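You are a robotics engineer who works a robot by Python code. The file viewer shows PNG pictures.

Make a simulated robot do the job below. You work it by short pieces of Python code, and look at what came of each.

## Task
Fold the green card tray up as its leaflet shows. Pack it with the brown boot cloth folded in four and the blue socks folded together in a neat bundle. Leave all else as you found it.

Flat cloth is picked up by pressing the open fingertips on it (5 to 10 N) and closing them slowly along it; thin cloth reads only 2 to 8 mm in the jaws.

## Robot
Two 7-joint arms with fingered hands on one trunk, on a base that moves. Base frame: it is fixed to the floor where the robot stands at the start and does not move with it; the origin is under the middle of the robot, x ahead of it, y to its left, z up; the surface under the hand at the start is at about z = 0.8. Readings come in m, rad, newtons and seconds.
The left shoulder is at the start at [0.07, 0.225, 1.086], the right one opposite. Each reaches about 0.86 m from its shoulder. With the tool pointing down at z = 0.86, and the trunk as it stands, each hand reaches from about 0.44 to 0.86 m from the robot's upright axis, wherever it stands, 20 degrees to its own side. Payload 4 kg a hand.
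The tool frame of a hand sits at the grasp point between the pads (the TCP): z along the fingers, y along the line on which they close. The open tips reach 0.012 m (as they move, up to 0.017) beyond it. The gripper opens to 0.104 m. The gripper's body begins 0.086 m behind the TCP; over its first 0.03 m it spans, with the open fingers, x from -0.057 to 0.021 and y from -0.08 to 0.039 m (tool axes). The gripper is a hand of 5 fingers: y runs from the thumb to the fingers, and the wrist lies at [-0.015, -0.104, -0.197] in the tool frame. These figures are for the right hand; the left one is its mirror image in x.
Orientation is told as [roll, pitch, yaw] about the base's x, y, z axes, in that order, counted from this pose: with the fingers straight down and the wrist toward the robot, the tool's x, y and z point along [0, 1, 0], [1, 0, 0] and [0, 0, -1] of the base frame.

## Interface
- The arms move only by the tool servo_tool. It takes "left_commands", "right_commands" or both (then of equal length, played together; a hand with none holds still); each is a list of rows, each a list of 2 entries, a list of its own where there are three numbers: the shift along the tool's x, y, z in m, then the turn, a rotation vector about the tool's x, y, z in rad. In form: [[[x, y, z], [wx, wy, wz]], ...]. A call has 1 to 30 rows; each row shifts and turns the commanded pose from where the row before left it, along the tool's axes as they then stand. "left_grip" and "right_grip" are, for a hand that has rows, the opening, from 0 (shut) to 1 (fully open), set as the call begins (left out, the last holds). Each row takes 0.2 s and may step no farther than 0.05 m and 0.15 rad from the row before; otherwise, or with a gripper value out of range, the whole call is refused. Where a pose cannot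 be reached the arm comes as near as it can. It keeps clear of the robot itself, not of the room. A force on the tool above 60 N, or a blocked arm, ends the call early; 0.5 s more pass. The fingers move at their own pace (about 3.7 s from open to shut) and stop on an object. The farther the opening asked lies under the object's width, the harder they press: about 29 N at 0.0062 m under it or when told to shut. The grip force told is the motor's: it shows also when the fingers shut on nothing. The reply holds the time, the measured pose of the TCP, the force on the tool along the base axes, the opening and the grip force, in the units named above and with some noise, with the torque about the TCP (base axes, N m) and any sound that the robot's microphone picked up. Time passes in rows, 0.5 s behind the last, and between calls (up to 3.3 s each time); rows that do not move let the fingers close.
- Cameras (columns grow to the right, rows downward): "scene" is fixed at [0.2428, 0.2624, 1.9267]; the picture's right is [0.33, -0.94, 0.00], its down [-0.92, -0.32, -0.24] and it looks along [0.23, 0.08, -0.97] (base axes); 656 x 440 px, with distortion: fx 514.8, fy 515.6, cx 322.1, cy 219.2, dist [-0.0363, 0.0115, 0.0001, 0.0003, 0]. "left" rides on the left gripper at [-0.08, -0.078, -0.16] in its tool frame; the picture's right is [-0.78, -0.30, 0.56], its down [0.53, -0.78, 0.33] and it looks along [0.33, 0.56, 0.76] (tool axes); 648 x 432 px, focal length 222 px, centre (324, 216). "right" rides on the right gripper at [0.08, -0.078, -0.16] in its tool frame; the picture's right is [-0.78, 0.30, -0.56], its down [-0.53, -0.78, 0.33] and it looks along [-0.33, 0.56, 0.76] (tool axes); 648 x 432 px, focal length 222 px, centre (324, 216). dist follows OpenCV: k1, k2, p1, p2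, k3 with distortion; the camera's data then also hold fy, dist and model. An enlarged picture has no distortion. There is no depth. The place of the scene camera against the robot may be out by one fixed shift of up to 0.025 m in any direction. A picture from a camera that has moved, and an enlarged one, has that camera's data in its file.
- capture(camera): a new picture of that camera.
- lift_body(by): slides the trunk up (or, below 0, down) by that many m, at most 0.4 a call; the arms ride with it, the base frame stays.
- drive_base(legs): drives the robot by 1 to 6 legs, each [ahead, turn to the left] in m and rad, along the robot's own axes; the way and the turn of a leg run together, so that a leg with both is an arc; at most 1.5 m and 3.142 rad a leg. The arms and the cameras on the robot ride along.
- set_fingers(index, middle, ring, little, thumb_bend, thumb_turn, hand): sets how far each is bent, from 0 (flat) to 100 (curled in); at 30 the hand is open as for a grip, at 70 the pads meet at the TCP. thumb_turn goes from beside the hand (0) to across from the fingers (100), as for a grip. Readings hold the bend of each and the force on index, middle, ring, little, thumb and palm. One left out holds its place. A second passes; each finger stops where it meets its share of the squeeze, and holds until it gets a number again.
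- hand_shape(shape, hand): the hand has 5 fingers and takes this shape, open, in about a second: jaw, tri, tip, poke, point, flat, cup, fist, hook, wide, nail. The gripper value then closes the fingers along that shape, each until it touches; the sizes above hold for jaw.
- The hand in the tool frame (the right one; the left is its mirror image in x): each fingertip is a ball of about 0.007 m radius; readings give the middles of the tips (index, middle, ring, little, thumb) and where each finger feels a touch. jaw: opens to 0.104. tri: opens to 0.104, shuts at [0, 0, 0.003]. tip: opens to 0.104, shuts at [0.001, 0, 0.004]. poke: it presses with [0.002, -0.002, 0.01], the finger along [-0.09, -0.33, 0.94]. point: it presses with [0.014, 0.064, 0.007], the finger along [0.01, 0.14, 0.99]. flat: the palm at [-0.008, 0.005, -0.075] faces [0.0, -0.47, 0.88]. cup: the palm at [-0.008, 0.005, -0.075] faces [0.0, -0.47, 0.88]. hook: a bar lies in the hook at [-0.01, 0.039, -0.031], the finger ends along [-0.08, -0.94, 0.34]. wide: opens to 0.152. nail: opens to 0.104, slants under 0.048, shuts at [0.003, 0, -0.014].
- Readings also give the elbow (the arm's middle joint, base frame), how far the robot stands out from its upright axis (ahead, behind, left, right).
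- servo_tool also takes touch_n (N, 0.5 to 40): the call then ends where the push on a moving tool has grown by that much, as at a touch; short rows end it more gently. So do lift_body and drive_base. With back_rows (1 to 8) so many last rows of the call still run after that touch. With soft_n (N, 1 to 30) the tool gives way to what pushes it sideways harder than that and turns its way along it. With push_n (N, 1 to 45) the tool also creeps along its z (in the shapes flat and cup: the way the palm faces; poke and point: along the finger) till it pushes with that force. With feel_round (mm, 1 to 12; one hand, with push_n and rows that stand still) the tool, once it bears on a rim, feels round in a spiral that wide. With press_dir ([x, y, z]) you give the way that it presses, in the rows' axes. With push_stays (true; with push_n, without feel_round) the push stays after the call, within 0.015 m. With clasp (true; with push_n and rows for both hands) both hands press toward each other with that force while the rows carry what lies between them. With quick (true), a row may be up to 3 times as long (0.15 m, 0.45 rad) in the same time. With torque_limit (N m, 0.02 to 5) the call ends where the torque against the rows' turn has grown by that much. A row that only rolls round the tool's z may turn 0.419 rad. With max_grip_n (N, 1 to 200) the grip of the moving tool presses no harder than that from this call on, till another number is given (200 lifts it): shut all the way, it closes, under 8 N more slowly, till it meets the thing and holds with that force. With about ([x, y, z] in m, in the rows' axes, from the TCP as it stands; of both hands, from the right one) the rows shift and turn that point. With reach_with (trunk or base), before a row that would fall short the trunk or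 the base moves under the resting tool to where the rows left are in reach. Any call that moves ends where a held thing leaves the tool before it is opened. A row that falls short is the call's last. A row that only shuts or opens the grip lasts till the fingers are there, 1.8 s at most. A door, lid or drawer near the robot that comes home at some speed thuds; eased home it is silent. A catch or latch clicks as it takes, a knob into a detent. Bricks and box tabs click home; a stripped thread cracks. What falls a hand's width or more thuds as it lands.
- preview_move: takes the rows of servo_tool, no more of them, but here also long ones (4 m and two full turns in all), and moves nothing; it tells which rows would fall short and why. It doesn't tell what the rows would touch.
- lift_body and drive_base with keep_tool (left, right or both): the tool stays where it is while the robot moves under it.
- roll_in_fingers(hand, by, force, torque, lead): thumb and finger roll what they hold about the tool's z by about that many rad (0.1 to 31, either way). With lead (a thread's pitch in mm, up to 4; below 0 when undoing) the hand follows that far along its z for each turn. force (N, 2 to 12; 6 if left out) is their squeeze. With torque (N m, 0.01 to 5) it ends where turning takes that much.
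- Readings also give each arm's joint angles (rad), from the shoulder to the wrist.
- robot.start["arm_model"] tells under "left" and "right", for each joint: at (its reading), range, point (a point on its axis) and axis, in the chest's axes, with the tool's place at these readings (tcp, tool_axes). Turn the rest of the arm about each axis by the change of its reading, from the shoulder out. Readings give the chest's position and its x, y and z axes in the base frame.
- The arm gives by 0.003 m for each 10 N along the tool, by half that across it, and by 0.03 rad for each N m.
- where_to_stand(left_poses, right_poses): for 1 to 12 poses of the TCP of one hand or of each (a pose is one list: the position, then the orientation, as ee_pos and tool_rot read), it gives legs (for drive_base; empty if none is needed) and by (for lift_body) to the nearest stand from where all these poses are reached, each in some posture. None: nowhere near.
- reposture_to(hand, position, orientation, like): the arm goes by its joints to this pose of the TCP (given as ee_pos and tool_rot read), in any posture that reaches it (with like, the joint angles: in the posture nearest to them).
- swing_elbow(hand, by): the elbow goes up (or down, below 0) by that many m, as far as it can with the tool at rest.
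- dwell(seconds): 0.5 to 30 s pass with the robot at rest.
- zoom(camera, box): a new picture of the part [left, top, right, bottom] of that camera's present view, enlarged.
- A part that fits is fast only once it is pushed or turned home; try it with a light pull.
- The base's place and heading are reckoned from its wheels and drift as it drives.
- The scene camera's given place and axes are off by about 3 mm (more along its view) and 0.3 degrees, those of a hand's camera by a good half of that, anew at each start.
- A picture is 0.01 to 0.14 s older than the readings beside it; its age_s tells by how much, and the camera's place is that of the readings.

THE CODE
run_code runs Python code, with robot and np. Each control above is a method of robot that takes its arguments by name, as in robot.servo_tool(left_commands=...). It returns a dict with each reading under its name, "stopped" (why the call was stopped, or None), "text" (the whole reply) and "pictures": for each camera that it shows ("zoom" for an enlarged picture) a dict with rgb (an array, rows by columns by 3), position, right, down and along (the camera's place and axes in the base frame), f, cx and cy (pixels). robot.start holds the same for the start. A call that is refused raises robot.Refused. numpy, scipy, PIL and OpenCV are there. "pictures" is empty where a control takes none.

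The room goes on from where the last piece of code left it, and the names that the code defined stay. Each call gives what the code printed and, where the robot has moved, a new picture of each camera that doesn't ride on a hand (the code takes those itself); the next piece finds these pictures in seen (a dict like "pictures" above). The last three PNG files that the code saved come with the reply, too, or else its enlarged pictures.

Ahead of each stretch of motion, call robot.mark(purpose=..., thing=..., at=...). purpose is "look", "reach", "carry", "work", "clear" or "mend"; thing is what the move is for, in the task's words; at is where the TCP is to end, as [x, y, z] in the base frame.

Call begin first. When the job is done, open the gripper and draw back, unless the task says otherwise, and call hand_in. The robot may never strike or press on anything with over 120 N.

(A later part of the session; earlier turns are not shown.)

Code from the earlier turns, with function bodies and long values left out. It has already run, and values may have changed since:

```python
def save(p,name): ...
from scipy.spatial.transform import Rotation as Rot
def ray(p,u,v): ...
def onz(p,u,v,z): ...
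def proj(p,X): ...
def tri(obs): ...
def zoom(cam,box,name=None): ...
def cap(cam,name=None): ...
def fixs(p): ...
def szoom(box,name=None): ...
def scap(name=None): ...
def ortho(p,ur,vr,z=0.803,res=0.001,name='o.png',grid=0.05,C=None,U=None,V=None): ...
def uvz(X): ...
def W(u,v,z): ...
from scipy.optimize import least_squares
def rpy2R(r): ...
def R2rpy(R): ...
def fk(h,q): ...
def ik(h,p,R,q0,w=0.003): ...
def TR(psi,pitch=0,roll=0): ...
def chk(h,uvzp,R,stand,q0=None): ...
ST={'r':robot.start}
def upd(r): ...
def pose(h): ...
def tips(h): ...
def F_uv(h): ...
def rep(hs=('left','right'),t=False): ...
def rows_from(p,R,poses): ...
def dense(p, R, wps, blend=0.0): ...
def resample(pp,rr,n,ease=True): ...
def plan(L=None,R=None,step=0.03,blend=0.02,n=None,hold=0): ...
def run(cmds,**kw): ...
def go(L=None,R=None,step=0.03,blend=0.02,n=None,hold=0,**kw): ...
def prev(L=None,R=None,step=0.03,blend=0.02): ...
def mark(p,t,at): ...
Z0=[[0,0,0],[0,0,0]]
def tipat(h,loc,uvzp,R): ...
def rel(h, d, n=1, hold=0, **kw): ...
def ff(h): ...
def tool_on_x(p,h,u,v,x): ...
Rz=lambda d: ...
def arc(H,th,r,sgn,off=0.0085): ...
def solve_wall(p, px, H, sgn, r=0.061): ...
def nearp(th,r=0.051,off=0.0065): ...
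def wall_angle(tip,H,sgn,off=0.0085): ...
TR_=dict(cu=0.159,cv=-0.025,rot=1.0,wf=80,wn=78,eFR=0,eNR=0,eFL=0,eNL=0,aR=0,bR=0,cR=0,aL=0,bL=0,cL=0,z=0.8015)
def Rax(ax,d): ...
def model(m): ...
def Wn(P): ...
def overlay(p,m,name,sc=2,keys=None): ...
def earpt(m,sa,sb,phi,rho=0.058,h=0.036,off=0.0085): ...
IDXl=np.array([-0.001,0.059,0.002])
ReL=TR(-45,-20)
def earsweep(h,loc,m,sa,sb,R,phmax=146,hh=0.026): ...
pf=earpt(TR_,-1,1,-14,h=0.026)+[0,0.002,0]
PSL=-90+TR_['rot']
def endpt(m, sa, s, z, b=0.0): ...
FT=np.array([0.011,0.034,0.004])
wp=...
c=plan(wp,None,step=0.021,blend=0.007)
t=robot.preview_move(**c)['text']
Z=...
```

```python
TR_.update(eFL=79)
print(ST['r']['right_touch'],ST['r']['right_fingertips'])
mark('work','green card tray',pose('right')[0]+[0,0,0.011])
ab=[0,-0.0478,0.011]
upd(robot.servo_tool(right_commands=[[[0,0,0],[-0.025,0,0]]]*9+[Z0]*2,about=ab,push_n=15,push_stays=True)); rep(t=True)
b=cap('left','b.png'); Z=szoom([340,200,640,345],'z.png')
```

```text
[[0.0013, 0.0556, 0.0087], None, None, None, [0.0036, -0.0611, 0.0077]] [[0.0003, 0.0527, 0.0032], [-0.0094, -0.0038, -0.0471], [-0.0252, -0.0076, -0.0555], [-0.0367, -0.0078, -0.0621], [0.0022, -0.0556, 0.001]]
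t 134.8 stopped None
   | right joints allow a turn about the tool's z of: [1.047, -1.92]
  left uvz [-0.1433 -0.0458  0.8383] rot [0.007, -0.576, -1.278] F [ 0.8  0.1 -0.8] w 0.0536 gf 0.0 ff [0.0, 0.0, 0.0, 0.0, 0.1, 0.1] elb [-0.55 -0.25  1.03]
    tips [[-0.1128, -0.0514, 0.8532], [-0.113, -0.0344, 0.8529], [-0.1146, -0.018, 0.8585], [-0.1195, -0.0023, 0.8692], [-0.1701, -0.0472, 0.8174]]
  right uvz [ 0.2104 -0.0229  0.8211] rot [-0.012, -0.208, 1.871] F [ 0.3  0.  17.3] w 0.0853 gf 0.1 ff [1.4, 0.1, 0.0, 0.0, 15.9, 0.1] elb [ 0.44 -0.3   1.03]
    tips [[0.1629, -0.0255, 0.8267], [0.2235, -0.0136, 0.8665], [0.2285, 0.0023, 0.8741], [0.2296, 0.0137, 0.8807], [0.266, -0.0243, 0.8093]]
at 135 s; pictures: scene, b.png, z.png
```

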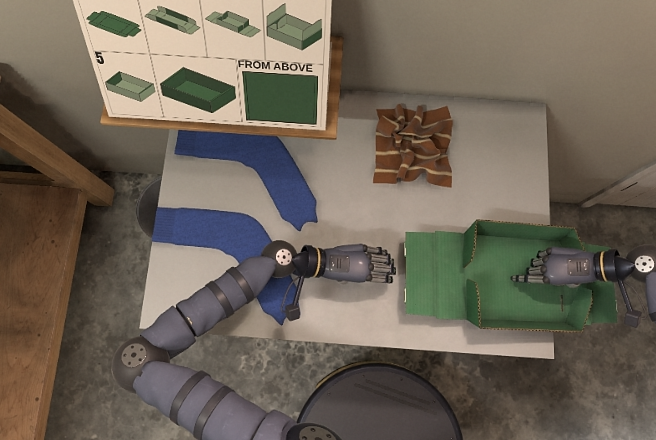

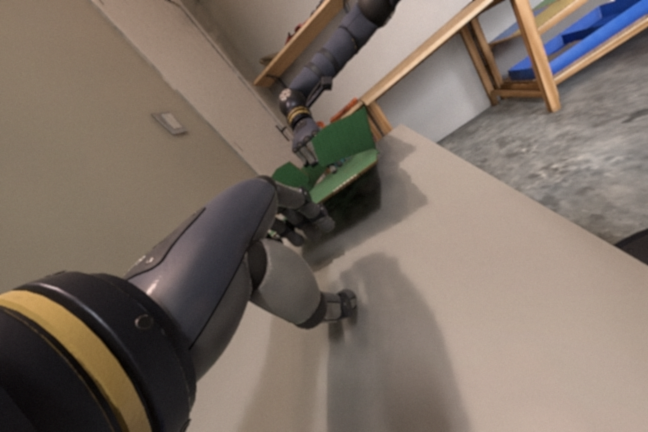

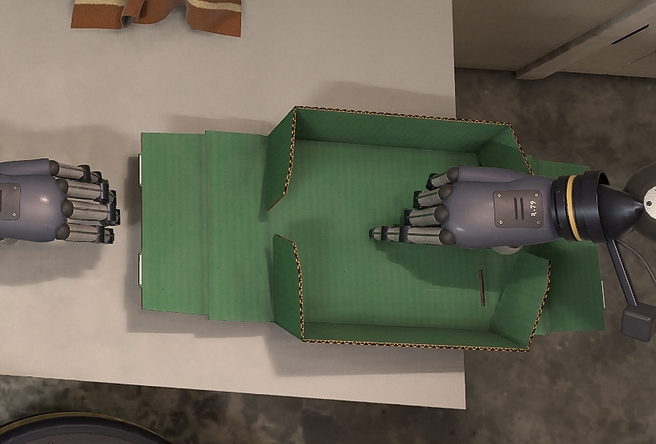

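```python
a=zoom('left',[280,110,400,240],'a.png')
Z=szoom([380,210,520,330],'z.png')
```

```text
at 137 s; pictures: a.png, z.png
```

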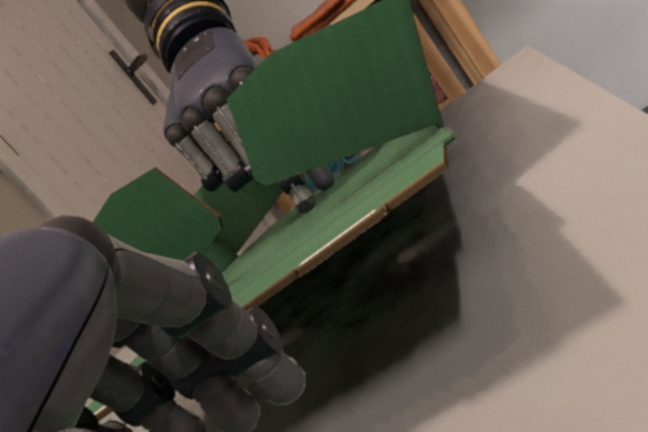

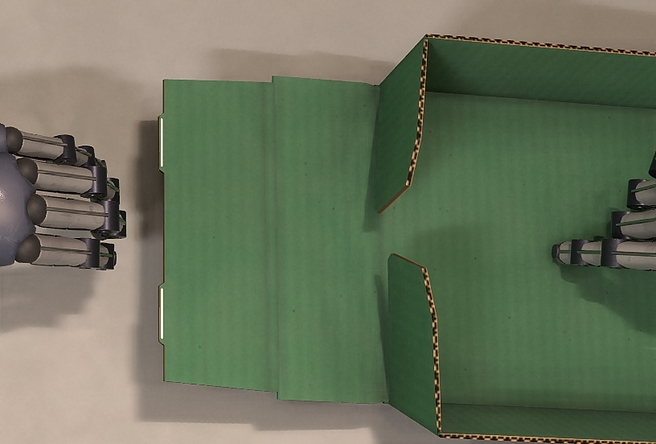

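```python
for k,o in {'corner':[(a,443,167),(Z,165,381)],'tab near':[(a,382,208),(Z,161,338)],'tab far':[(a,302,264),(Z,161,288)],'rim':[(a,453,136),(Z,278,399)],'ear tip':[(a,257,181),(Z,391,254)]}.items():
    X,e=tri(o);print(k,uvz(X),np.round(e,4))
```

```text
corner [-0.0754 -0.118   0.8626] [0.0004 0.0004]
tab near [-0.0784 -0.096   0.8643] [0.0017 0.0017]
tab far [-0.0794 -0.0673  0.8649] [0.0006 0.0006]
rim [-0.0102 -0.1232  0.8502] [0.001 0.001]
ear tip [ 0.0464 -0.0403  0.873 ] [0.0005 0.0005]
at 137 s; pictures: none, as the robot has not moved
```

```python
FT=np.array([0.0106,0.0336,0.0045])
def Lp(u_,z_,P): 
    q=endpt(TR_,-1,u_-0.0421,z_-0.8015); return tipat('left',FT,q,TR(PSL,P))
mark('reach','green card tray',Lp(-0.0755,0.847,31)[0])
go([Lp(-0.095,0.847,31),Lp(-0.0755,0.847,31)],None,step=0.011,blend=0.003); rep(['left'],t=True)
a=zoom('left',[280,110,420,260],'a.png')
pR,RR=pose('right'); piv=W(0.2535,-0.023,0.800); ax=RR[:,0]
Rws=[];Lws=[];N=8
for i in range(1,N+1):
    f=i/N; Q=Rot.from_rotvec(ax*0.228*f).as_matrix()
    Rws.append((piv+Q@(pR-piv),Q@RR))
    tl=np.radians(10.7*(1-f)); H=np.array([0.2535-0.2114*np.cos(tl),0.8015+0.2114*np.sin(tl)])
    pol=np.radians(3+f*36); r_=0.1215-0.009*f
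    Lws.append(Lp(H[0]-r_*np.cos(pol),H[1]+r_*np.sin(pol),31+3*f))
print(np.round([uvz(w[0]+w[1]@FT) for w in Lws],4))
cB={'left_commands':rows_from(*pose('left'),Lws),'right_commands':rows_from(pR,RR,Rws)}
print(robot.preview_move(**cB)['text'])
```

```text
t 139.0 stopped None
   | left joints allow a turn about the tool's z of: [2.793, -0.349]
  left uvz [-0.1071 -0.0429  0.8344] rot [0.0, -0.548, -1.271] F [-6.5  0.8  0.1] w 0.0533 gf 0.1 ff [0.0, 5.5, 0.0, 0.0, 0.1, 0.1] elb [-0.53 -0.23  1.01]
    tips [[-0.0762, -0.0483, 0.8484], [-0.0771, -0.032, 0.8481], [-0.0779, -0.0149, 0.8536], [-0.0826, 0.0009, 0.8643], [-0.1355, -0.0447, 0.8142]]
[[-0.0744 -0.0323  0.8516]
 [-0.0724 -0.0322  0.8558]
 [-0.0697 -0.0321  0.8597]
 [-0.0662 -0.032   0.8631]
 [-0.0619 -0.0319  0.8662]
 [-0.057  -0.0317  0.8687]
 [-0.0515 -0.0315  0.8708]
 [-0.0453 -0.0313  0.8723]]
every row is in reach
left fingertips at the last pose, as now bent (base frame): [[0.441, 0.112, 0.872], [0.458, 0.117, 0.872], [0.472, 0.123, 0.875], [0.486, 0.133, 0.886], [0.429, 0.169, 0.834]]
right fingertips at the last pose, as now bent (base frame): [[0.516, -0.078, 0.797], [0.54, -0.125, 0.849], [0.556, -0.123, 0.857], [0.567, -0.121, 0.864], [0.545, -0.182, 0.802]]
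at 139 s; pictures: scene, a.png
```

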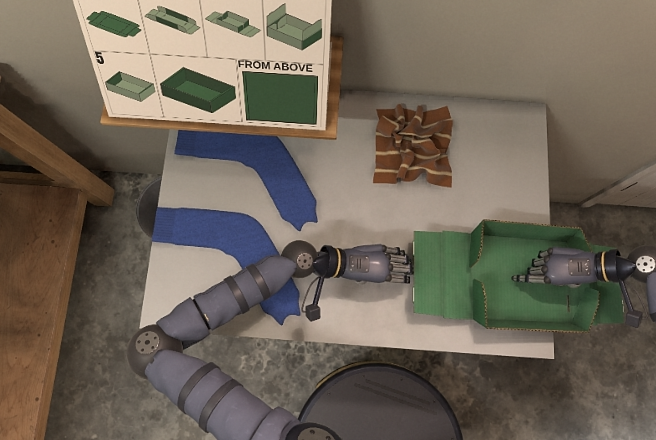

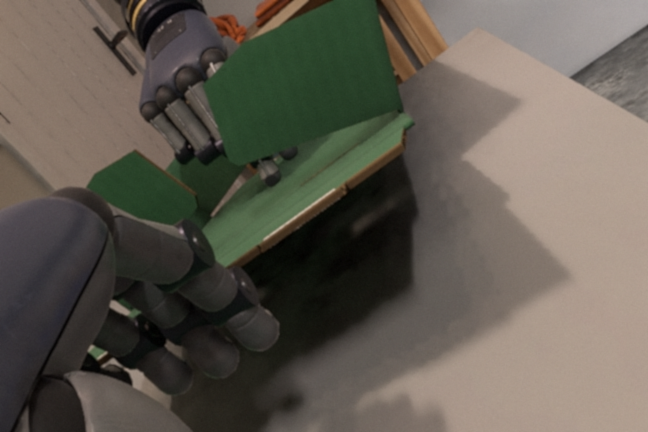

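```python
rep(t=True);print(ST['r']['left_touch'],ST['r']['right_touch'])
Z=szoom([380,210,520,330],'z.png')
Z2=szoom([500,210,640,340],'z2.png')
b=cap('right','b.png')
```

```text
t 139.0 stopped None
   | left joints allow a turn about the tool's z of: [2.793, -0.349]
  left uvz [-0.1071 -0.0429  0.8344] rot [0.0, -0.548, -1.271] F [-6.5  0.8  0.1] w 0.0533 gf 0.1 ff [0.0, 5.5, 0.0, 0.0, 0.1, 0.1] elb [-0.53 -0.23  1.01]
    tips [[-0.0762, -0.0483, 0.8484], [-0.0771, -0.032, 0.8481], [-0.0779, -0.0149, 0.8536], [-0.0826, 0.0009, 0.8643], [-0.1355, -0.0447, 0.8142]]
  right uvz [ 0.2134 -0.0226  0.8198] rot [-0.012, -0.211, 1.868] F [ 3.9 -0.8 12.7] w 0.0857 gf 0.0 ff [2.7, 0.0, 0.1, 0.0, 11.0, 0.1] elb [ 0.44 -0.3   1.03]
    tips [[0.1662, -0.0255, 0.8247], [0.2267, -0.0133, 0.8652], [0.2317, 0.0025, 0.8728], [0.2329, 0.014, 0.8793], [0.2727, -0.0242, 0.8074]]
[None, [0.0116, 0.0515, -0.004], None, None, None] [[0.0032, 0.0522, 0.0109], None, None, None, [0.0008, -0.0654, 0.0065]]
at 142 s; pictures: z.png, z2.png, b.png
```

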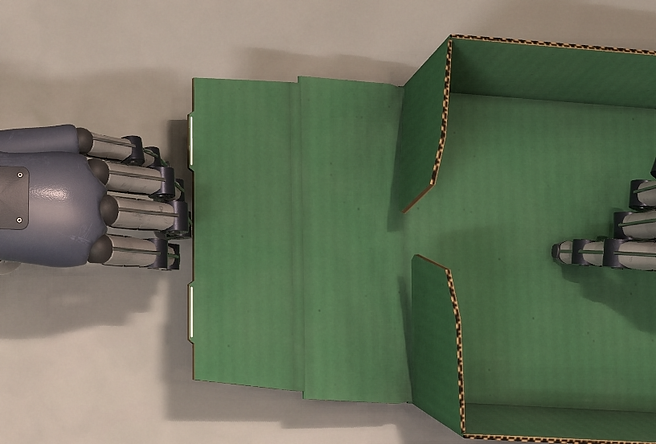

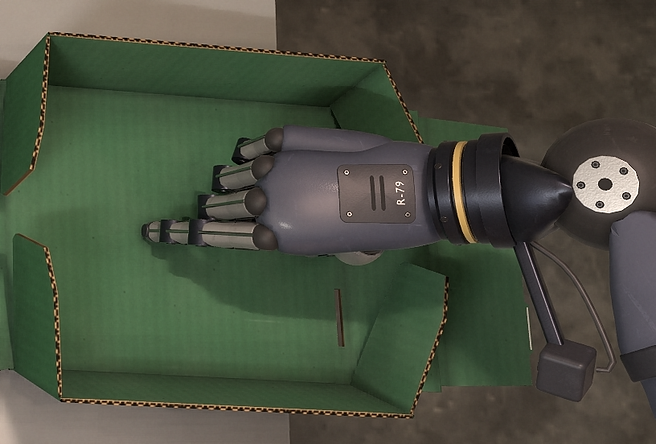

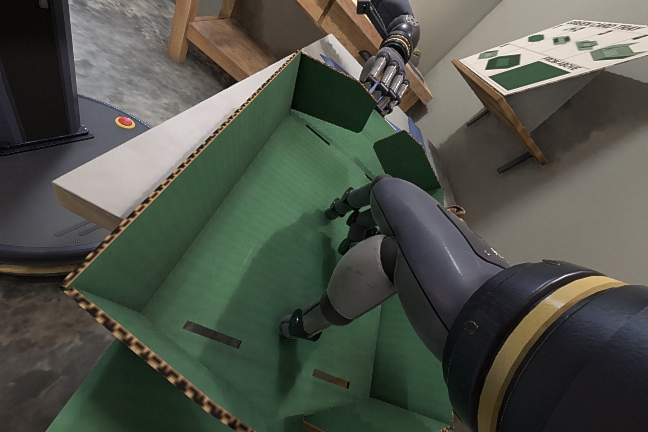

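```python
def toolcam(h):
    s=1 if h=='right' else -1
    p=robot.start['pictures'].get(h)
    return None
pr=cap('right');P_,R_=pose('right')
TC={'position':R_.T@(pr['position']-P_),'right':R_.T@pr['right'],'down':R_.T@pr['down'],'along':R_.T@pr['along'],'f':pr['f'],'cx':pr['cx'],'cy':pr['cy']}
def onx(u_,v_,x):
    o,d=ray(TC,u_,v_);return o+d*(x-o[0])/d[0]
print('tip proj',proj(TC,[0.0058,0.0585,0.0035]),305+140/6,165+238/6)
print('open jaw idx DIP',onx(305+155/6,165+197/6,0.0145),'PIP',onx(305+228/6,165+165/6,0.016),'MCP',onx(305+440/6,165+110/6,0.008))
pl=cap('left');P_,R_=pose('left')
a=zoom('left',[250,160,370,340],'a.png')
for k,o in {}.items(): pass
print(proj(a,[P_+R_@np.array(t) for t in ST['r']['left_fingertips']]))
c2=zoom('right',[440,0,648,140],'c.png')
```

```text
tip proj [[331.136  205.0975]] 328.3333333333333 204.66666666666666
open jaw idx DIP [ 0.0145  0.0551 -0.0091] PIP [ 0.016   0.0474 -0.0326] MCP [ 0.008   0.0437 -0.0664]
[[361.6963 150.8112]
 [330.9696 172.9535]
 [290.8429 185.6011]
 [242.9175 193.9607]
 [408.8874 324.7132]]
at 144 s; pictures: a.png, c.png
```

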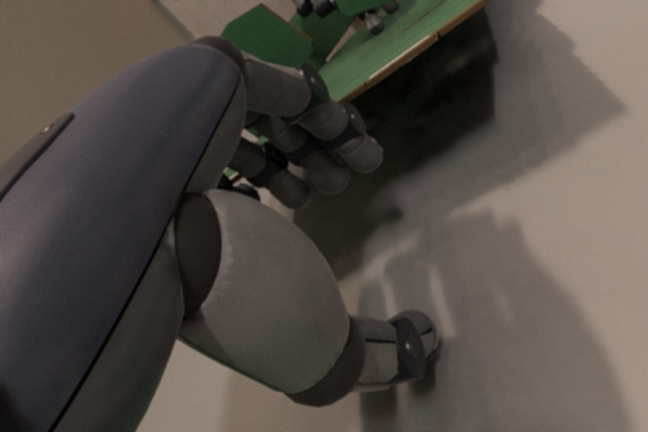

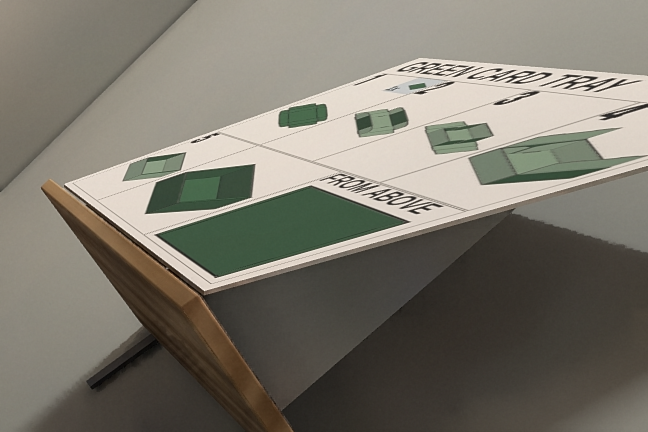

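```python
q=endpt(TR_,-1,-0.175-0.0421,0.823-0.8015,b=-0.011)
mark('mend','green card tray',W(*q))
go([(W(*q),TR(PSL,12))],None,step=0.018)
upd(robot.set_fingers(index=10,middle=10,ring=10,little=10,hand='left'))
rep(t=True);print(ST['r']['left_fingertips'],ST['r']['left_bend'])
a=zoom('left',[270,110,400,240],'a.png')
Z=szoom([380,210,520,330],'z.png')
b=zoom('right',[280,20,460,170],'b.png')
```

```text
t 147.3 stopped None
  left uvz [-0.1732 -0.0478  0.8228] rot [-0.004, -0.202, -1.271] F [ 1.3 -0.1  0. ] w 0.1001 gf 0.1 ff [0.1, 0.1, 0.0, 0.0, 0.1, 0.1] elb [-0.55 -0.24  1.04]
    tips [[-0.0969, -0.0541, 0.8466], [-0.093, -0.0342, 0.843], [-0.0983, -0.0151, 0.8494], [-0.1129, 0.0037, 0.8641], [-0.2068, -0.0497, 0.8135]]
  right uvz [ 0.2132 -0.0234  0.8197] rot [-0.002, -0.208, 1.862] F [ 2.5 -4.9 15.8] w 0.0886 gf 0.0 ff [2.0, 0.0, 0.1, 0.0, 13.1, 0.0] elb [ 0.45 -0.3   1.03]
    tips [[0.164, -0.0255, 0.8248], [0.2264, -0.0137, 0.865], [0.2314, 0.0022, 0.8725], [0.2327, 0.0137, 0.8789], [0.2709, -0.0237, 0.8067]]
[[-0.009, 0.0793, -0.008], [0.0108, 0.0831, -0.0036], [0.03, 0.0798, -0.0109], [0.0492, 0.0691, -0.0282], [-0.0008, -0.0348, 0.0024]] [14.0, 16.0, 16.0, 12.0, 48.0, 99.0]
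at 148 s; pictures: scene, a.png, z.png, b.png
```

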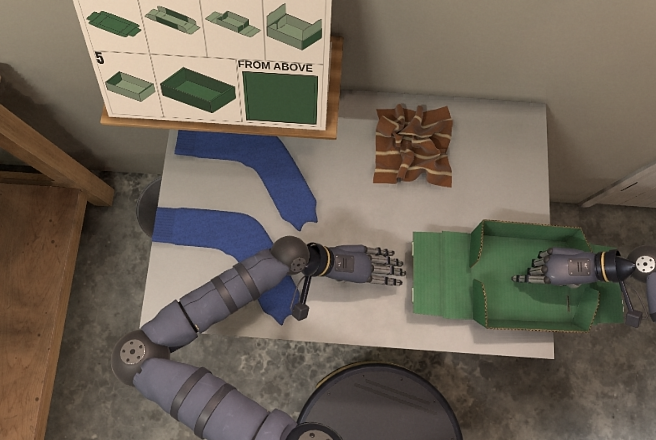

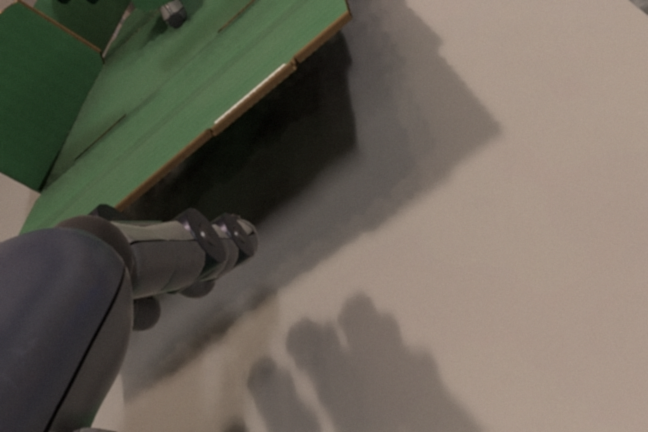

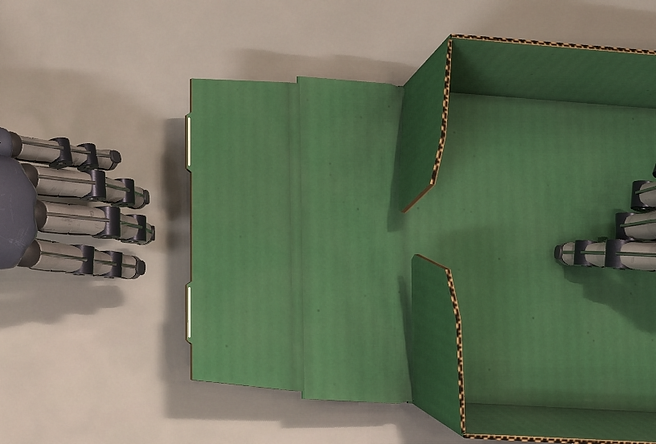

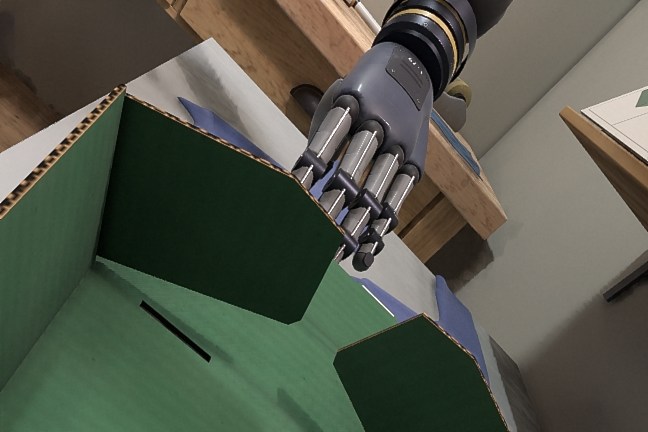

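```python
for k,o in {'corner':[(a,350,16),(Z,191,380)],'tab near':[(a,291,64),(Z,187,337)],'tab far':[(a,217,124),(Z,187,288)],'ear tip':[(b,302,320),(Z,415,254)],'ear root':[(b,125,89),(Z,463,436)]}.items():
    X,e=tri(o);print(k,uvz(X),np.round(e,4))
upd(robot.dwell(seconds=0.5));rep(['left'],t=True);print(ST['r']['left_fingertips'],ST['r']['left_bend'])
```

```text
corner [-0.0608 -0.1166  0.861 ] [0.0007 0.0007]
tab near [-0.0638 -0.0941  0.8625] [0.0015 0.0015]
tab far [-0.0647 -0.0658  0.8632] [0.0004 0.0004]
ear tip [ 0.0602 -0.0386  0.8712] [0.0001 0.0001]
ear root [ 0.0796 -0.1375  0.8924] [0. 0.]
t 150.4 stopped None
  left uvz [-0.1735 -0.0475  0.8226] rot [-0.004, -0.202, -1.269] F [ 1.2 -0.1 -0.1] w 0.1044 gf 0.0 ff [0.0, 0.0, 0.0, 0.1, 0.1, 0.0] elb [-0.55 -0.24  1.04]
    tips [[-0.0939, -0.0538, 0.85], [-0.0845, -0.0334, 0.8476], [-0.0932, -0.0144, 0.853], [-0.1116, 0.0048, 0.8664], [-0.207, -0.0495, 0.8133]]
[[-0.0093, 0.0832, -0.0109], [0.0108, 0.0926, -0.0066], [0.0301, 0.0859, -0.0136], [0.0499, 0.0712, -0.0303], [-0.0008, -0.0348, 0.0024]] [10.0, 10.0, 10.0, 9.0, 38.0, 100.0]
at 151 s; pictures: scene
```

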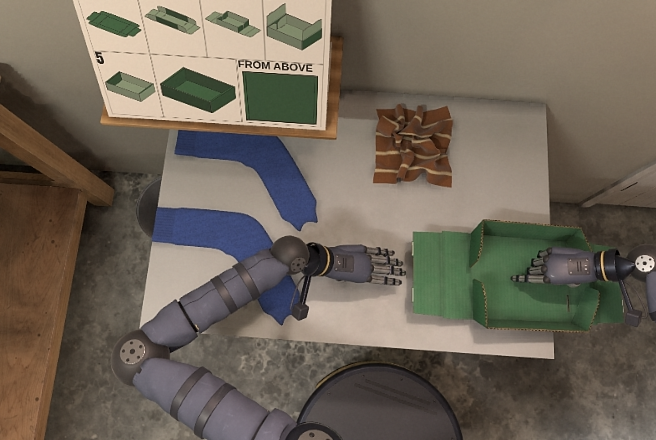

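```python
FS=np.array([0.0108,0.0926,-0.0066])
TR_.update(cu=0.177,cv=-0.0235)
def Lq(loc,u_,z_,P,b=0.0):
    q=endpt(TR_,-1,u_-(TR_['cu']-0.118),z_-0.8015,b=b); return tipat('left',loc,q,TR(PSL,P))
mark('reach','green card tray',Lq(FS,-0.053,0.841,8.5)[0])
go([Lq(FS,-0.072,0.841,8.5),Lq(FS,-0.053,0.841,8.5)],None,step=0.009,blend=0.003); rep(['left'],t=True)
a=zoom('left',[270,110,400,240],'a.png')
if ff('left').max()<2:
    pR,RR=pose('right'); piv=W(0.2535,-0.023,0.800); ax=RR[:,0]
    Rws=[];Lws=[];N=8
    for i in range(1,N+1):
        f=i/N; Q=Rot.from_rotvec(ax*0.222*f).as_matrix()
        Rws.append((piv+Q@(pR-piv),Q@RR))
        tl=np.radians(10.7*(1-f)); H=np.array([0.2535-0.1945*np.cos(tl),0.8015+0.1945*np.sin(tl)])
        pol=np.radians(1.7+f*38); r_=0.1155-0.0045*f
        Lws.append(Lq(FS,H[0]-r_*np.cos(pol),H[1]+r_*np.sin(pol),8.5+14*f))
    cB={'left_commands':rows_from(*pose('left'),Lws),'right_commands':rows_from(pR,RR,Rws)}
    mark('work','green card tray',Lws[-1][0])
    run(cB); rep(t=True)
    upd(robot.servo_tool(right_commands=[Z0]*2,push_n=14,push_stays=True)); rep(t=True)
    Z=szoom([360,200,656,350]);overlay(Z,dict(TR_,aL=40,bL=5,cL=5),'z.png')
    b=cap('left');overlay(b,dict(TR_,aL=40,bL=5,cL=5),'b.png')
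```

```text
t 152.1 stopped None
   | left joints allow a turn about the tool's z of: [2.967, -2.793]
  left uvz [-0.1433 -0.0448  0.8204] rot [0.0, -0.147, -1.278] F [-1.8 -0.4  0.1] w 0.1044 gf 0.1 ff [0.0, 0.5, 0.0, 0.0, 0.1, 0.1] elb [-0.53 -0.21  1.02]
    tips [[-0.0624, -0.0519, 0.8434], [-0.053, -0.0315, 0.8405], [-0.0612, -0.0124, 0.8464], [-0.0787, 0.0069, 0.8608], [-0.1774, -0.0465, 0.8129]]
t 154.4 stopped None
   | left joints allow a turn about the tool's z of: [2.967, -0.349]
   | right joints allow a turn about the tool's z of: [3.665, -2.094]
  left uvz [-0.1087 -0.0435  0.8312] rot [0.0, -0.391, -1.269] F [-2.5  1.4 -1.4] w 0.1048 gf 0.9 ff [0.1, 1.2, 0.0, 0.1, 0.0, 0.0] elb [-0.53 -0.22  1.01]
    tips [[-0.0357, -0.0491, 0.8738], [-0.0291, -0.0284, 0.8702], [-0.0348, -0.01, 0.8769], [-0.0563, 0.0083, 0.8863], [-0.1399, -0.0455, 0.8157]]
  right uvz [ 0.2075 -0.0223  0.8119] rot [-0.012, -0.021, 1.867] F [ 4.8  0.4 20.1] w 0.0846 gf 0.0 ff [14.2, 0.1, 0.1, 0.1, 4.6, 0.0] elb [ 0.44 -0.29  1.04]
    tips [[0.1583, -0.0244, 0.8098], [0.2121, -0.0133, 0.859], [0.2156, 0.0025, 0.8675], [0.2155, 0.014, 0.8743], [0.2647, -0.0239, 0.8102]]
t 155.3 stopped None
   | right joints allow a turn about the tool's z of: [3.665, -2.094]
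  left uvz [-0.1087 -0.0435  0.8313] rot [0.0, -0.391, -1.271] F [-2.6  1.3 -0.3] w 0.1051 gf 0.3 ff [0.1, 0.9, 0.0, 0.0, 0.0, 0.0] elb [-0.53 -0.22  1.01]
    tips [[-0.0357, -0.0492, 0.8739], [-0.0287, -0.0258, 0.8698], [-0.0348, -0.0102, 0.877], [-0.0562, 0.0082, 0.8864], [-0.1399, -0.0454, 0.8158]]
  right uvz [ 0.2071 -0.022   0.8122] rot [-0.01, -0.019, 1.866] F [ 2.6  0.  14.9] w 0.0864 gf 0.0 ff [10.3, 0.0, 0.0, 0.1, 3.6, 0.0] elb [ 0.44 -0.29  1.04]
    tips [[0.1579, -0.0234, 0.8081], [0.2115, -0.013, 0.8593], [0.215, 0.0029, 0.8678], [0.215, 0.0143, 0.8745], [0.2642, -0.0237, 0.8106]]
at 156 s; pictures: scene, a.png, z.png, b.png
```

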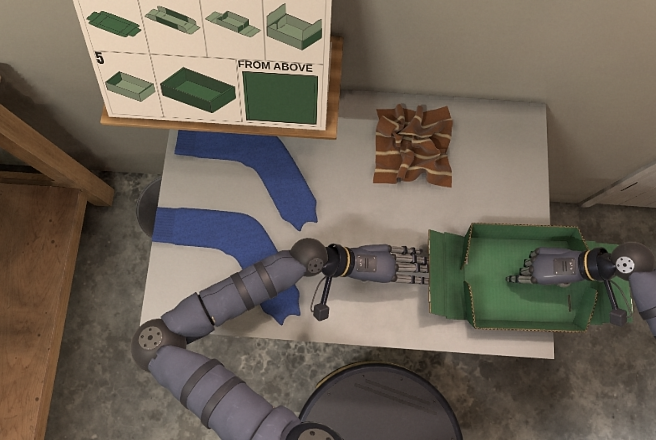

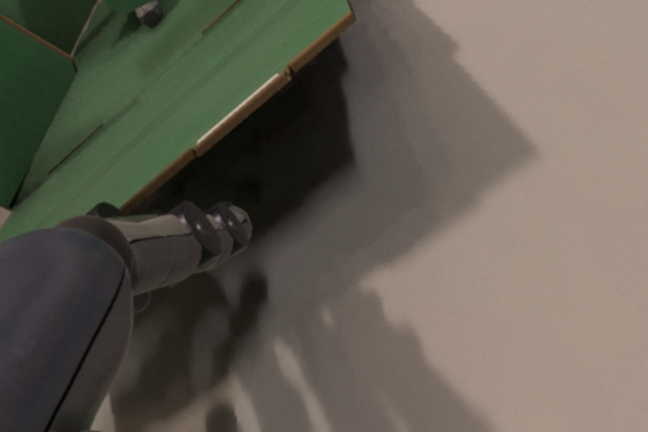

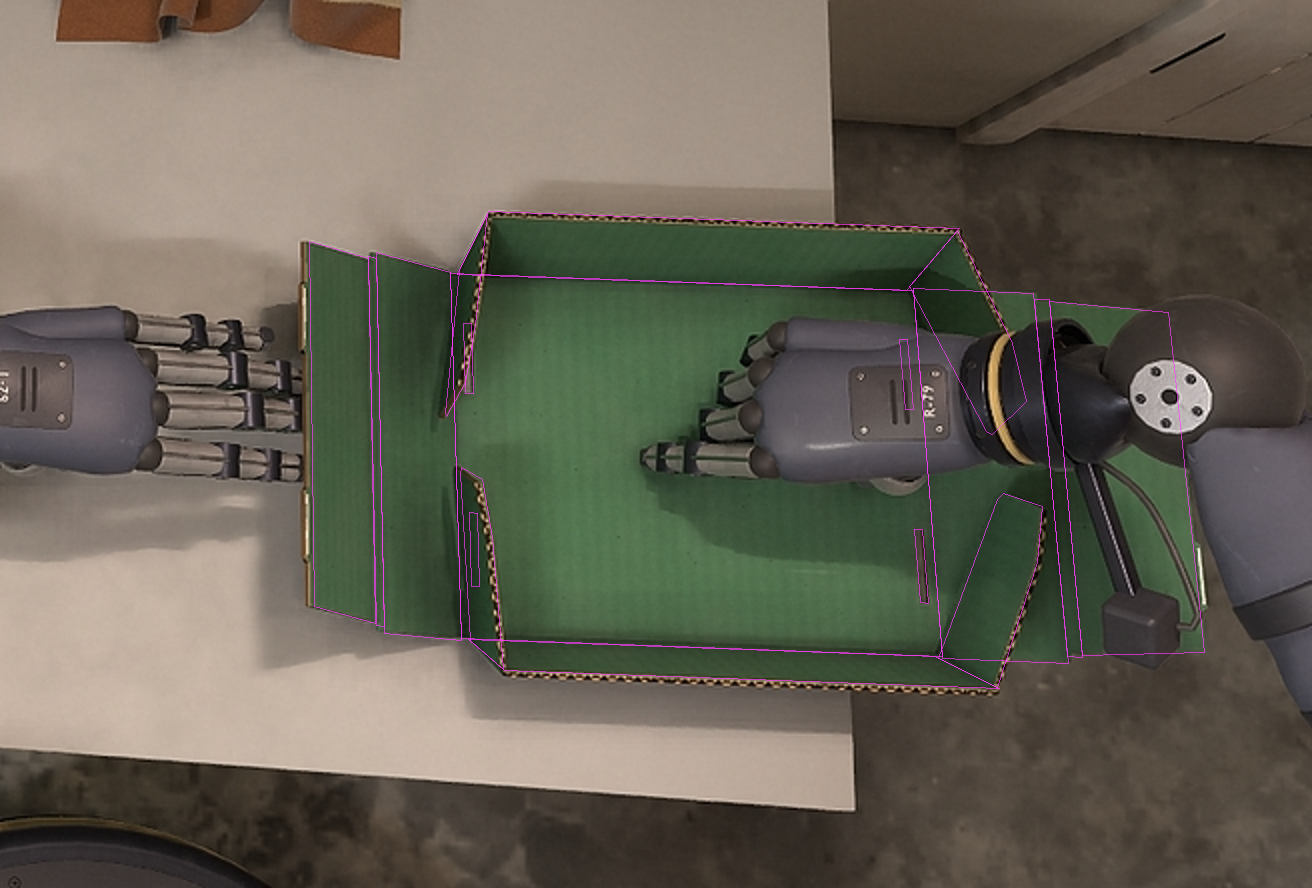

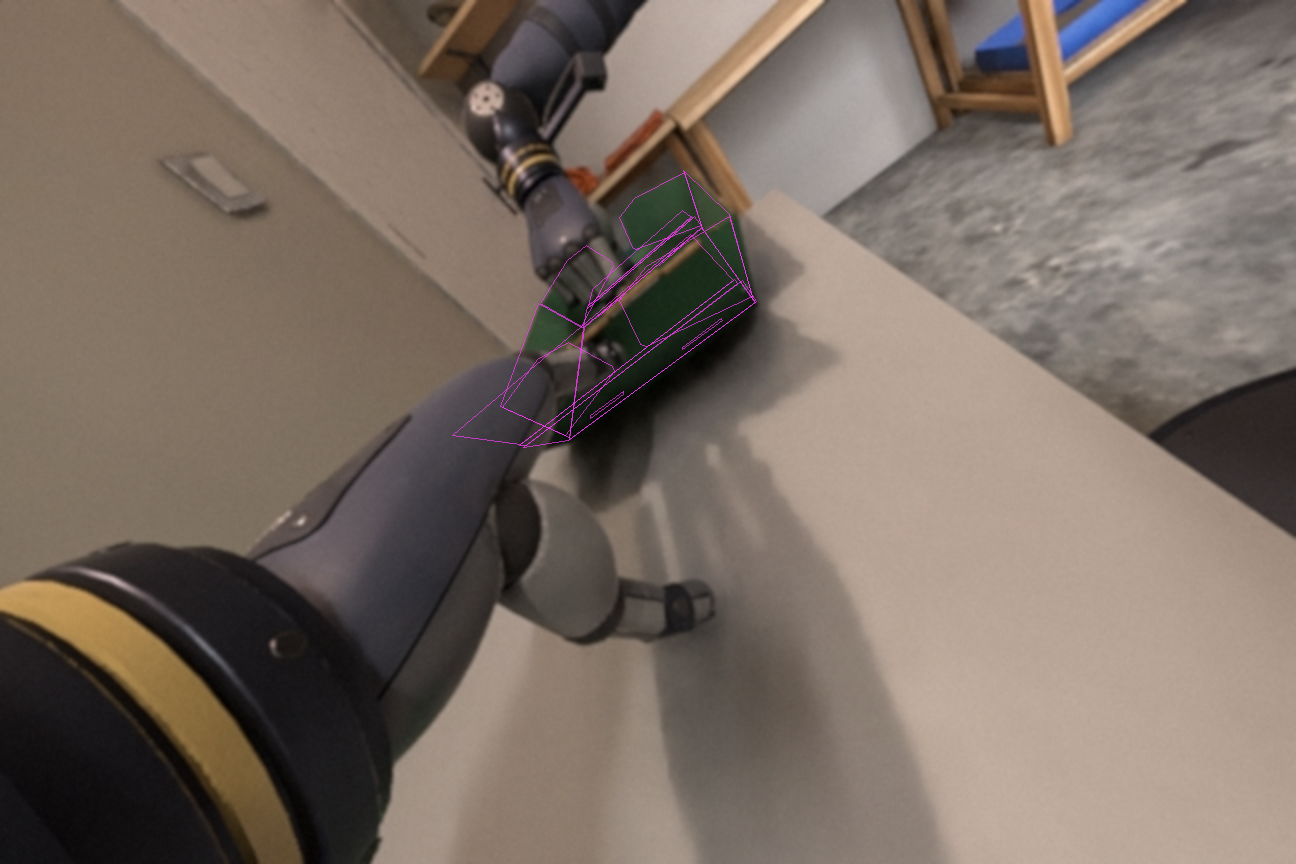

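```python
TR_.update(cv=-0.0245)
def Ls(loc,s,z,P,b=0.0): return tipat('left',loc,endpt(TR_,-1,s,z,b=b),TR(PSL,P))
def pol(a_,r_): return -r_*np.cos(np.radians(a_)), r_*np.sin(np.radians(a_))
def sz(h,i,sa):
    t=tips(h)[i]-[TR_['cu'],TR_['cv'],TR_['z']]; t=Rax([0,0,1],-TR_['rot'])@t
    return np.array([0.118-sa*t[0],t[2],t[1]])
wp=[Ls(FS,*pol(a_,0.110),22.5+(a_-40)*0.18) for a_ in (47,55,63,70)]
mark('work','green card tray',Ls(FT,*pol(92,0.111),35)[0])
go(wp,None,step=0.014,blend=0.004); print(sz('left',1,-1),ff('left'),ST['r']['clock'])
f=0.35
go([Ls(FS*(1-f)+FT*f,*pol(78,0.108),30)],None,n=6,left_grip=0.52); print(sz('left',1,-1),ff('left'),ST['r']['clock'],ST['r']['left_fingertips'],ST['r']['left_bend'])
rep()
b=zoom('right',[240,0,520,220],'b.png')
```

```text
[-0.0404  0.0994  0.0059] [0.  1.4 0.  0.  0.1 0. ] 157.8
[-0.0516  0.081   0.0003] [0. 1. 0. 0. 0. 0.] 159.6 [[-0.0059, 0.0344, 0.0036], [0.0108, 0.0347, 0.0035], [0.0274, 0.0345, 0.0005], [0.0432, 0.0375, -0.0118], [-0.0008, -0.0348, 0.0024]] [49.0, 49.0, 49.0, 49.0, 49.0, 100.0]
t 159.6 stopped None
   | left joints allow a turn about the tool's z of: [2.967, -0.175]
  left uvz [-0.0239 -0.0416  0.8681] rot [0.005, -0.525, -1.276] F [-2.5  0.6 -1.9] w 0.0526 gf 0.1 ff [0.0, 1.0, 0.0, 0.0, 0.0, 0.0] elb [-0.49 -0.17  0.98]
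  right uvz [ 0.2067 -0.0224  0.812 ] rot [-0.009, -0.021, 1.867] F [ 0.7  0.4 12.9] w 0.085 gf 0.1 ff [9.7, 0.1, 0.1, 0.0, 2.3, 0.0] elb [ 0.44 -0.29  1.04]
at 160 s; pictures: scene, b.png
```

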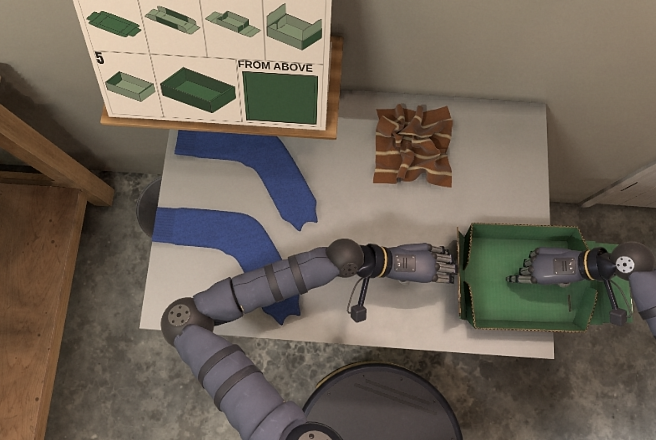

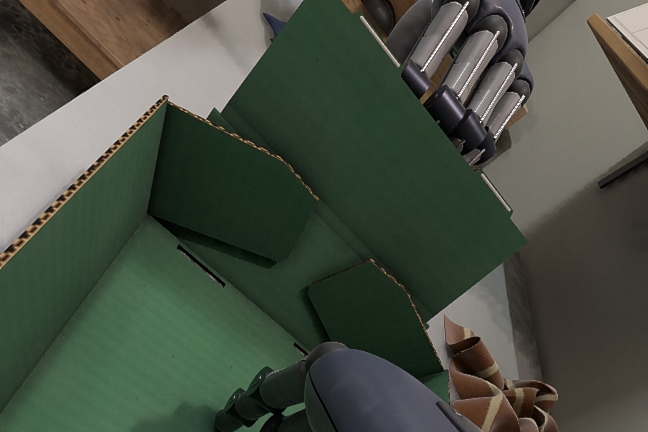

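```python
FT=np.array([0.0108,0.0345,0.0038])
def gam(g,d=0.045,off=0.0085):
    g=np.radians(g); e=np.array([0,0.0615])+0.0075*np.array([np.sin(g/2),np.cos(g/2)])
    return e+d*np.array([np.sin(g),np.cos(g)])+off*np.array([-np.cos(g),np.sin(g)])
wp=[Ls(FT,*pol(a_,r_),P) for a_,r_,P in ((68,0.103,32),(80,0.108,34),(92,0.111,35))]+[Ls(FT,*gam(g),35) for g in (35,50)]
c=plan(wp,None,step=0.012,blend=0.004);t=robot.preview_move(**c)['text'];print(t)
if 'every row' in t:
    mark('work','green card tray',wp[-1][0])
    run(c); print(sz('left',1,-1),sz('left',4,-1),ff('left')); rep()
    m=dict(TR_,aL=90,bL=25,cL=25,eNL=90,eFL=90)
    b=zoom('right',[240,0,520,220]);overlay(b,m,'b.png',keys=['outerL','rimL','innerL','earNL','earFL','floor'])
    b=zoom('left',[250,60,520,330]);overlay(b,m,'c.png',keys=['outerL','rimL','innerL','earNL','earFL','floor'])
    Z=szoom([420,210,560,340],'z.png')
```

```text
every row is in reach
left fingertips at the last pose, as now bent (base frame): [[0.48, -0.017, 0.905], [0.497, -0.012, 0.905], [0.511, -0.006, 0.909], [0.525, 0.004, 0.92], [0.469, 0.04, 0.866]]
[ 0.0314  0.1056 -0.0001] [-0.0263  0.0668 -0.0119] [2.3 1.  0.  0.  0.  0.1]
t 164.3 stopped None
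   | left joints allow a turn about the tool's z of: [2.967, 0.0]
  left uvz [ 0.0603 -0.0394  0.8902] rot [-0.01, -0.609, -1.269] F [-4.7  1.9  0.6] w 0.0536 gf 0.1 ff [2.3, 1.0, 0.0, 0.0, 0.0, 0.1] elb [-0.43 -0.13  0.97]
  right uvz [ 0.2063 -0.0227  0.8122] rot [-0.009, -0.019, 1.866] F [ 0.4 -0.1 13.7] w 0.0857 gf 0.0 ff [9.6, 0.0, 0.0, 0.0, 2.4, 0.0] elb [ 0.44 -0.29  1.04]
at 165 s; pictures: scene, b.png, c.png, z.png
```

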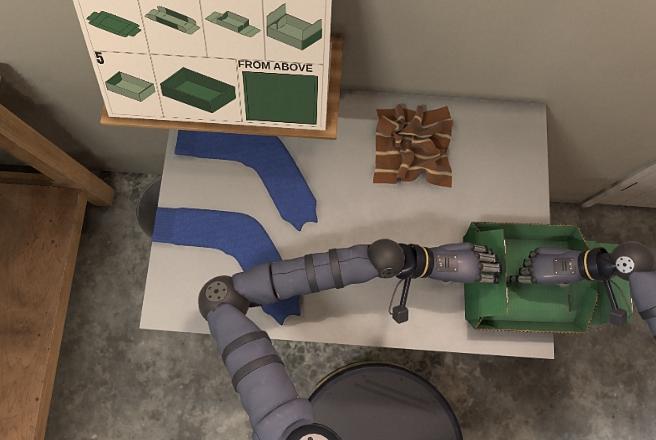

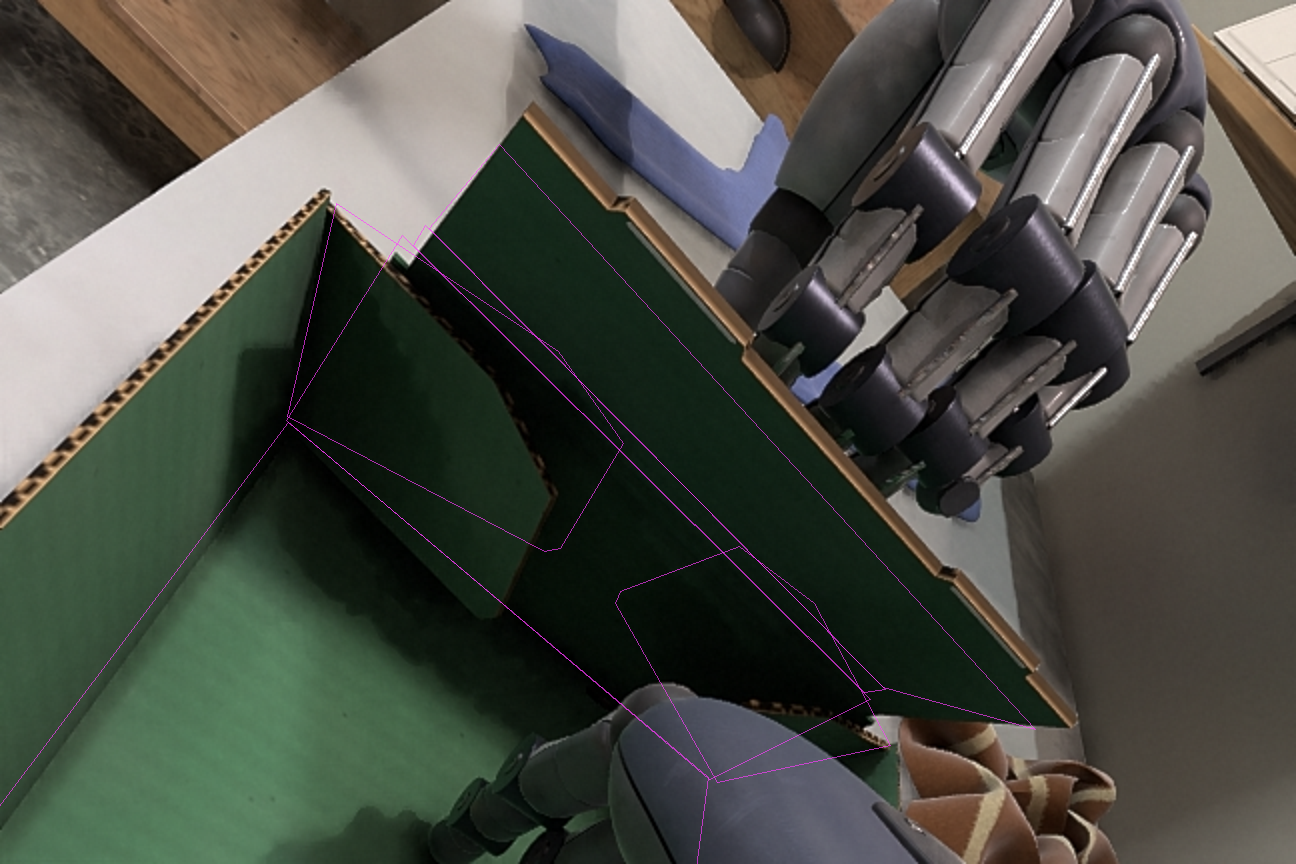

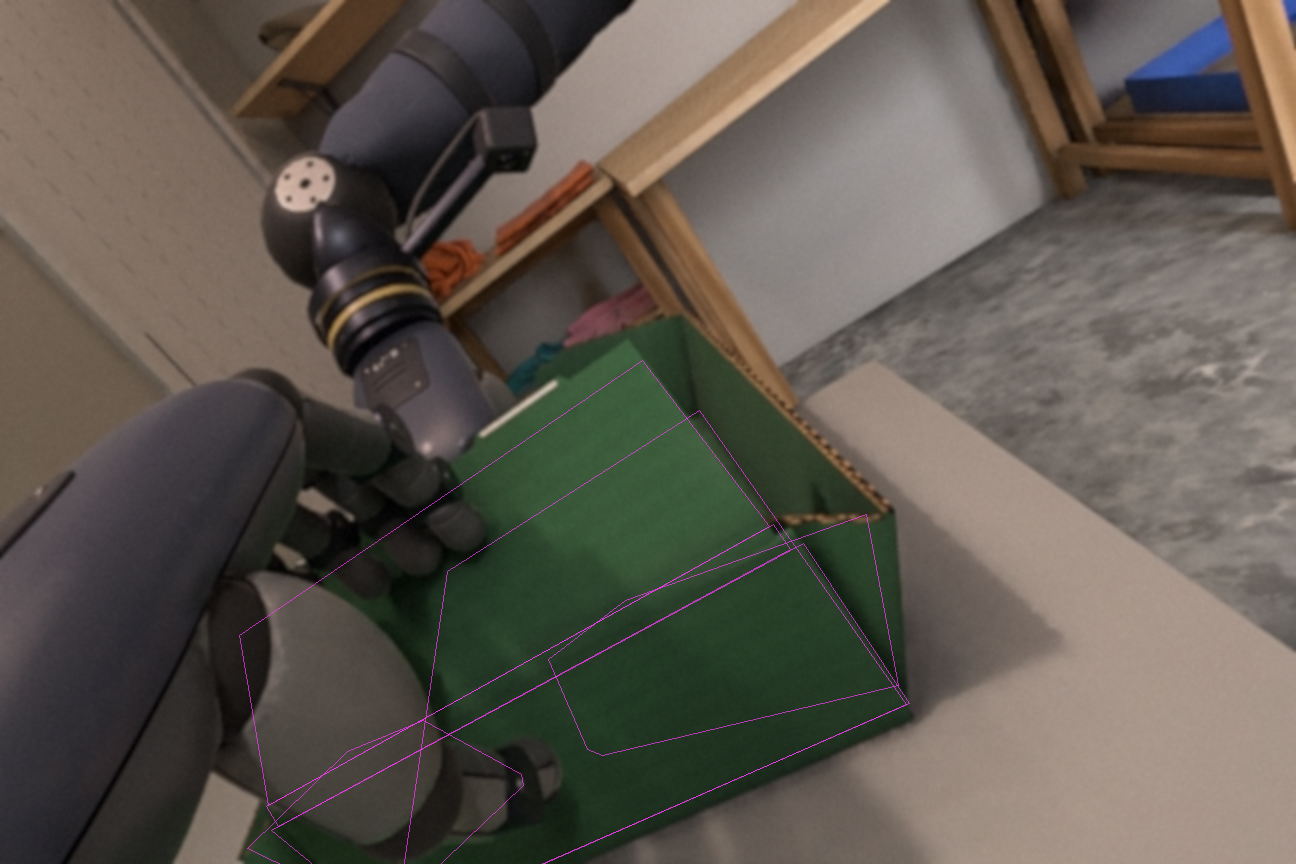

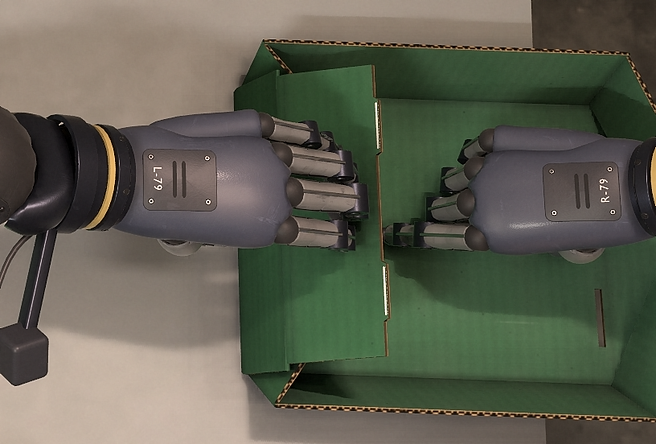

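```python
zr=zoom('right',[240,0,520,220]); zl=zoom('left',[250,60,520,330]); zs=szoom([420,210,560,340])
def fit(m,keys,obs,verbose=True):
    def f(x):
        mm=dict(m);mm.update({k:v for k,v in zip(keys,x)});M=model(mm);r=[]
        for p,nm,i,px in obs:
            X=Wn(M[nm][i]);dist=((X-p['position'])@p['along'])[0]
            r+=list((proj(p,X)[0]-px)*dist/p['f']*1000)
        r+=[(a_-m[k])*(0.02 if k not in('cu','cv') else 20) for k,a_ in zip(keys,x)]
        return np.array(r)
    s=least_squares(f,[m[k] for k in keys],x_scale=[0.001 if k in('cu','cv') else 1 for k in keys])
    mm=dict(m);mm.update({k:float(v) for k,v in zip(keys,s.x)})
    if verbose: print({k:round(mm[k],4) for k in keys},'res mm',np.round(f(s.x)[:2*len(obs)],1))
    return mm
h=lambda x,y:np.array([x/2,y/2]); g=lambda x,y:np.array([x,y],float)
obs=[(zr,'innerL',2,h(528,108)),(zr,'innerL',1,h(1073,722)),(zr,'earNL',3,h(555,497)),(zr,'earNL',1,h(490,617)),(zr,'outerL',2,h(398,259)),(zr,'wallN',3,h(328,195)),
 (zl,'outerL',2,h(790,530)),(zl,'innerL',2,h(630,341)),(zl,'wallN',3,h(890,512)),(zl,'floor',0,h(912,714)),
 (zs,'innerL',2,g(386,356)),(zs,'innerL',1,g(373,66)),(zs,'wallN',3,g(277,405)),(zs,'wallF',3,g(266,42)),(zs,'outerL',2,g(288,371)),(zs,'outerL',1,g(278,71)),(zs,'wallF',2,g(626,54)),(zs,'floor',0,g(241,373))]
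m1=fit(m,['cu','cv','rot','wf','wn','aL','bL','cL','eNL'],obs)
overlay(zr,m1,'b.png');overlay(zs,m1,'z.png')
```

```text
{'cu': 0.1764, 'cv': -0.0237, 'rot': 1.7414, 'wf': 70.8981, 'wn': 70.7071, 'aL': 100.5376, 'bL': 7.0885, 'cL': 22.2512, 'eNL': 120.1584} res mm [ 0.2  0.3 -0.3  0.3 -0.2 -1.  -1.3 -2.3 -1.3 -0.6  0.8 -1.9 -1.3 -0.7 -1.9  0.1 -3.1 -1.1 -2.4 -1.4 -0.1  0.4 -0.3  0.2 -1.7 -0.1 -1.8 -0.7 -0.5
  0.7 -0.4 -0.3  1.6  0.5  0.1  1. ]
at 168 s; pictures: b.png, z.png
```

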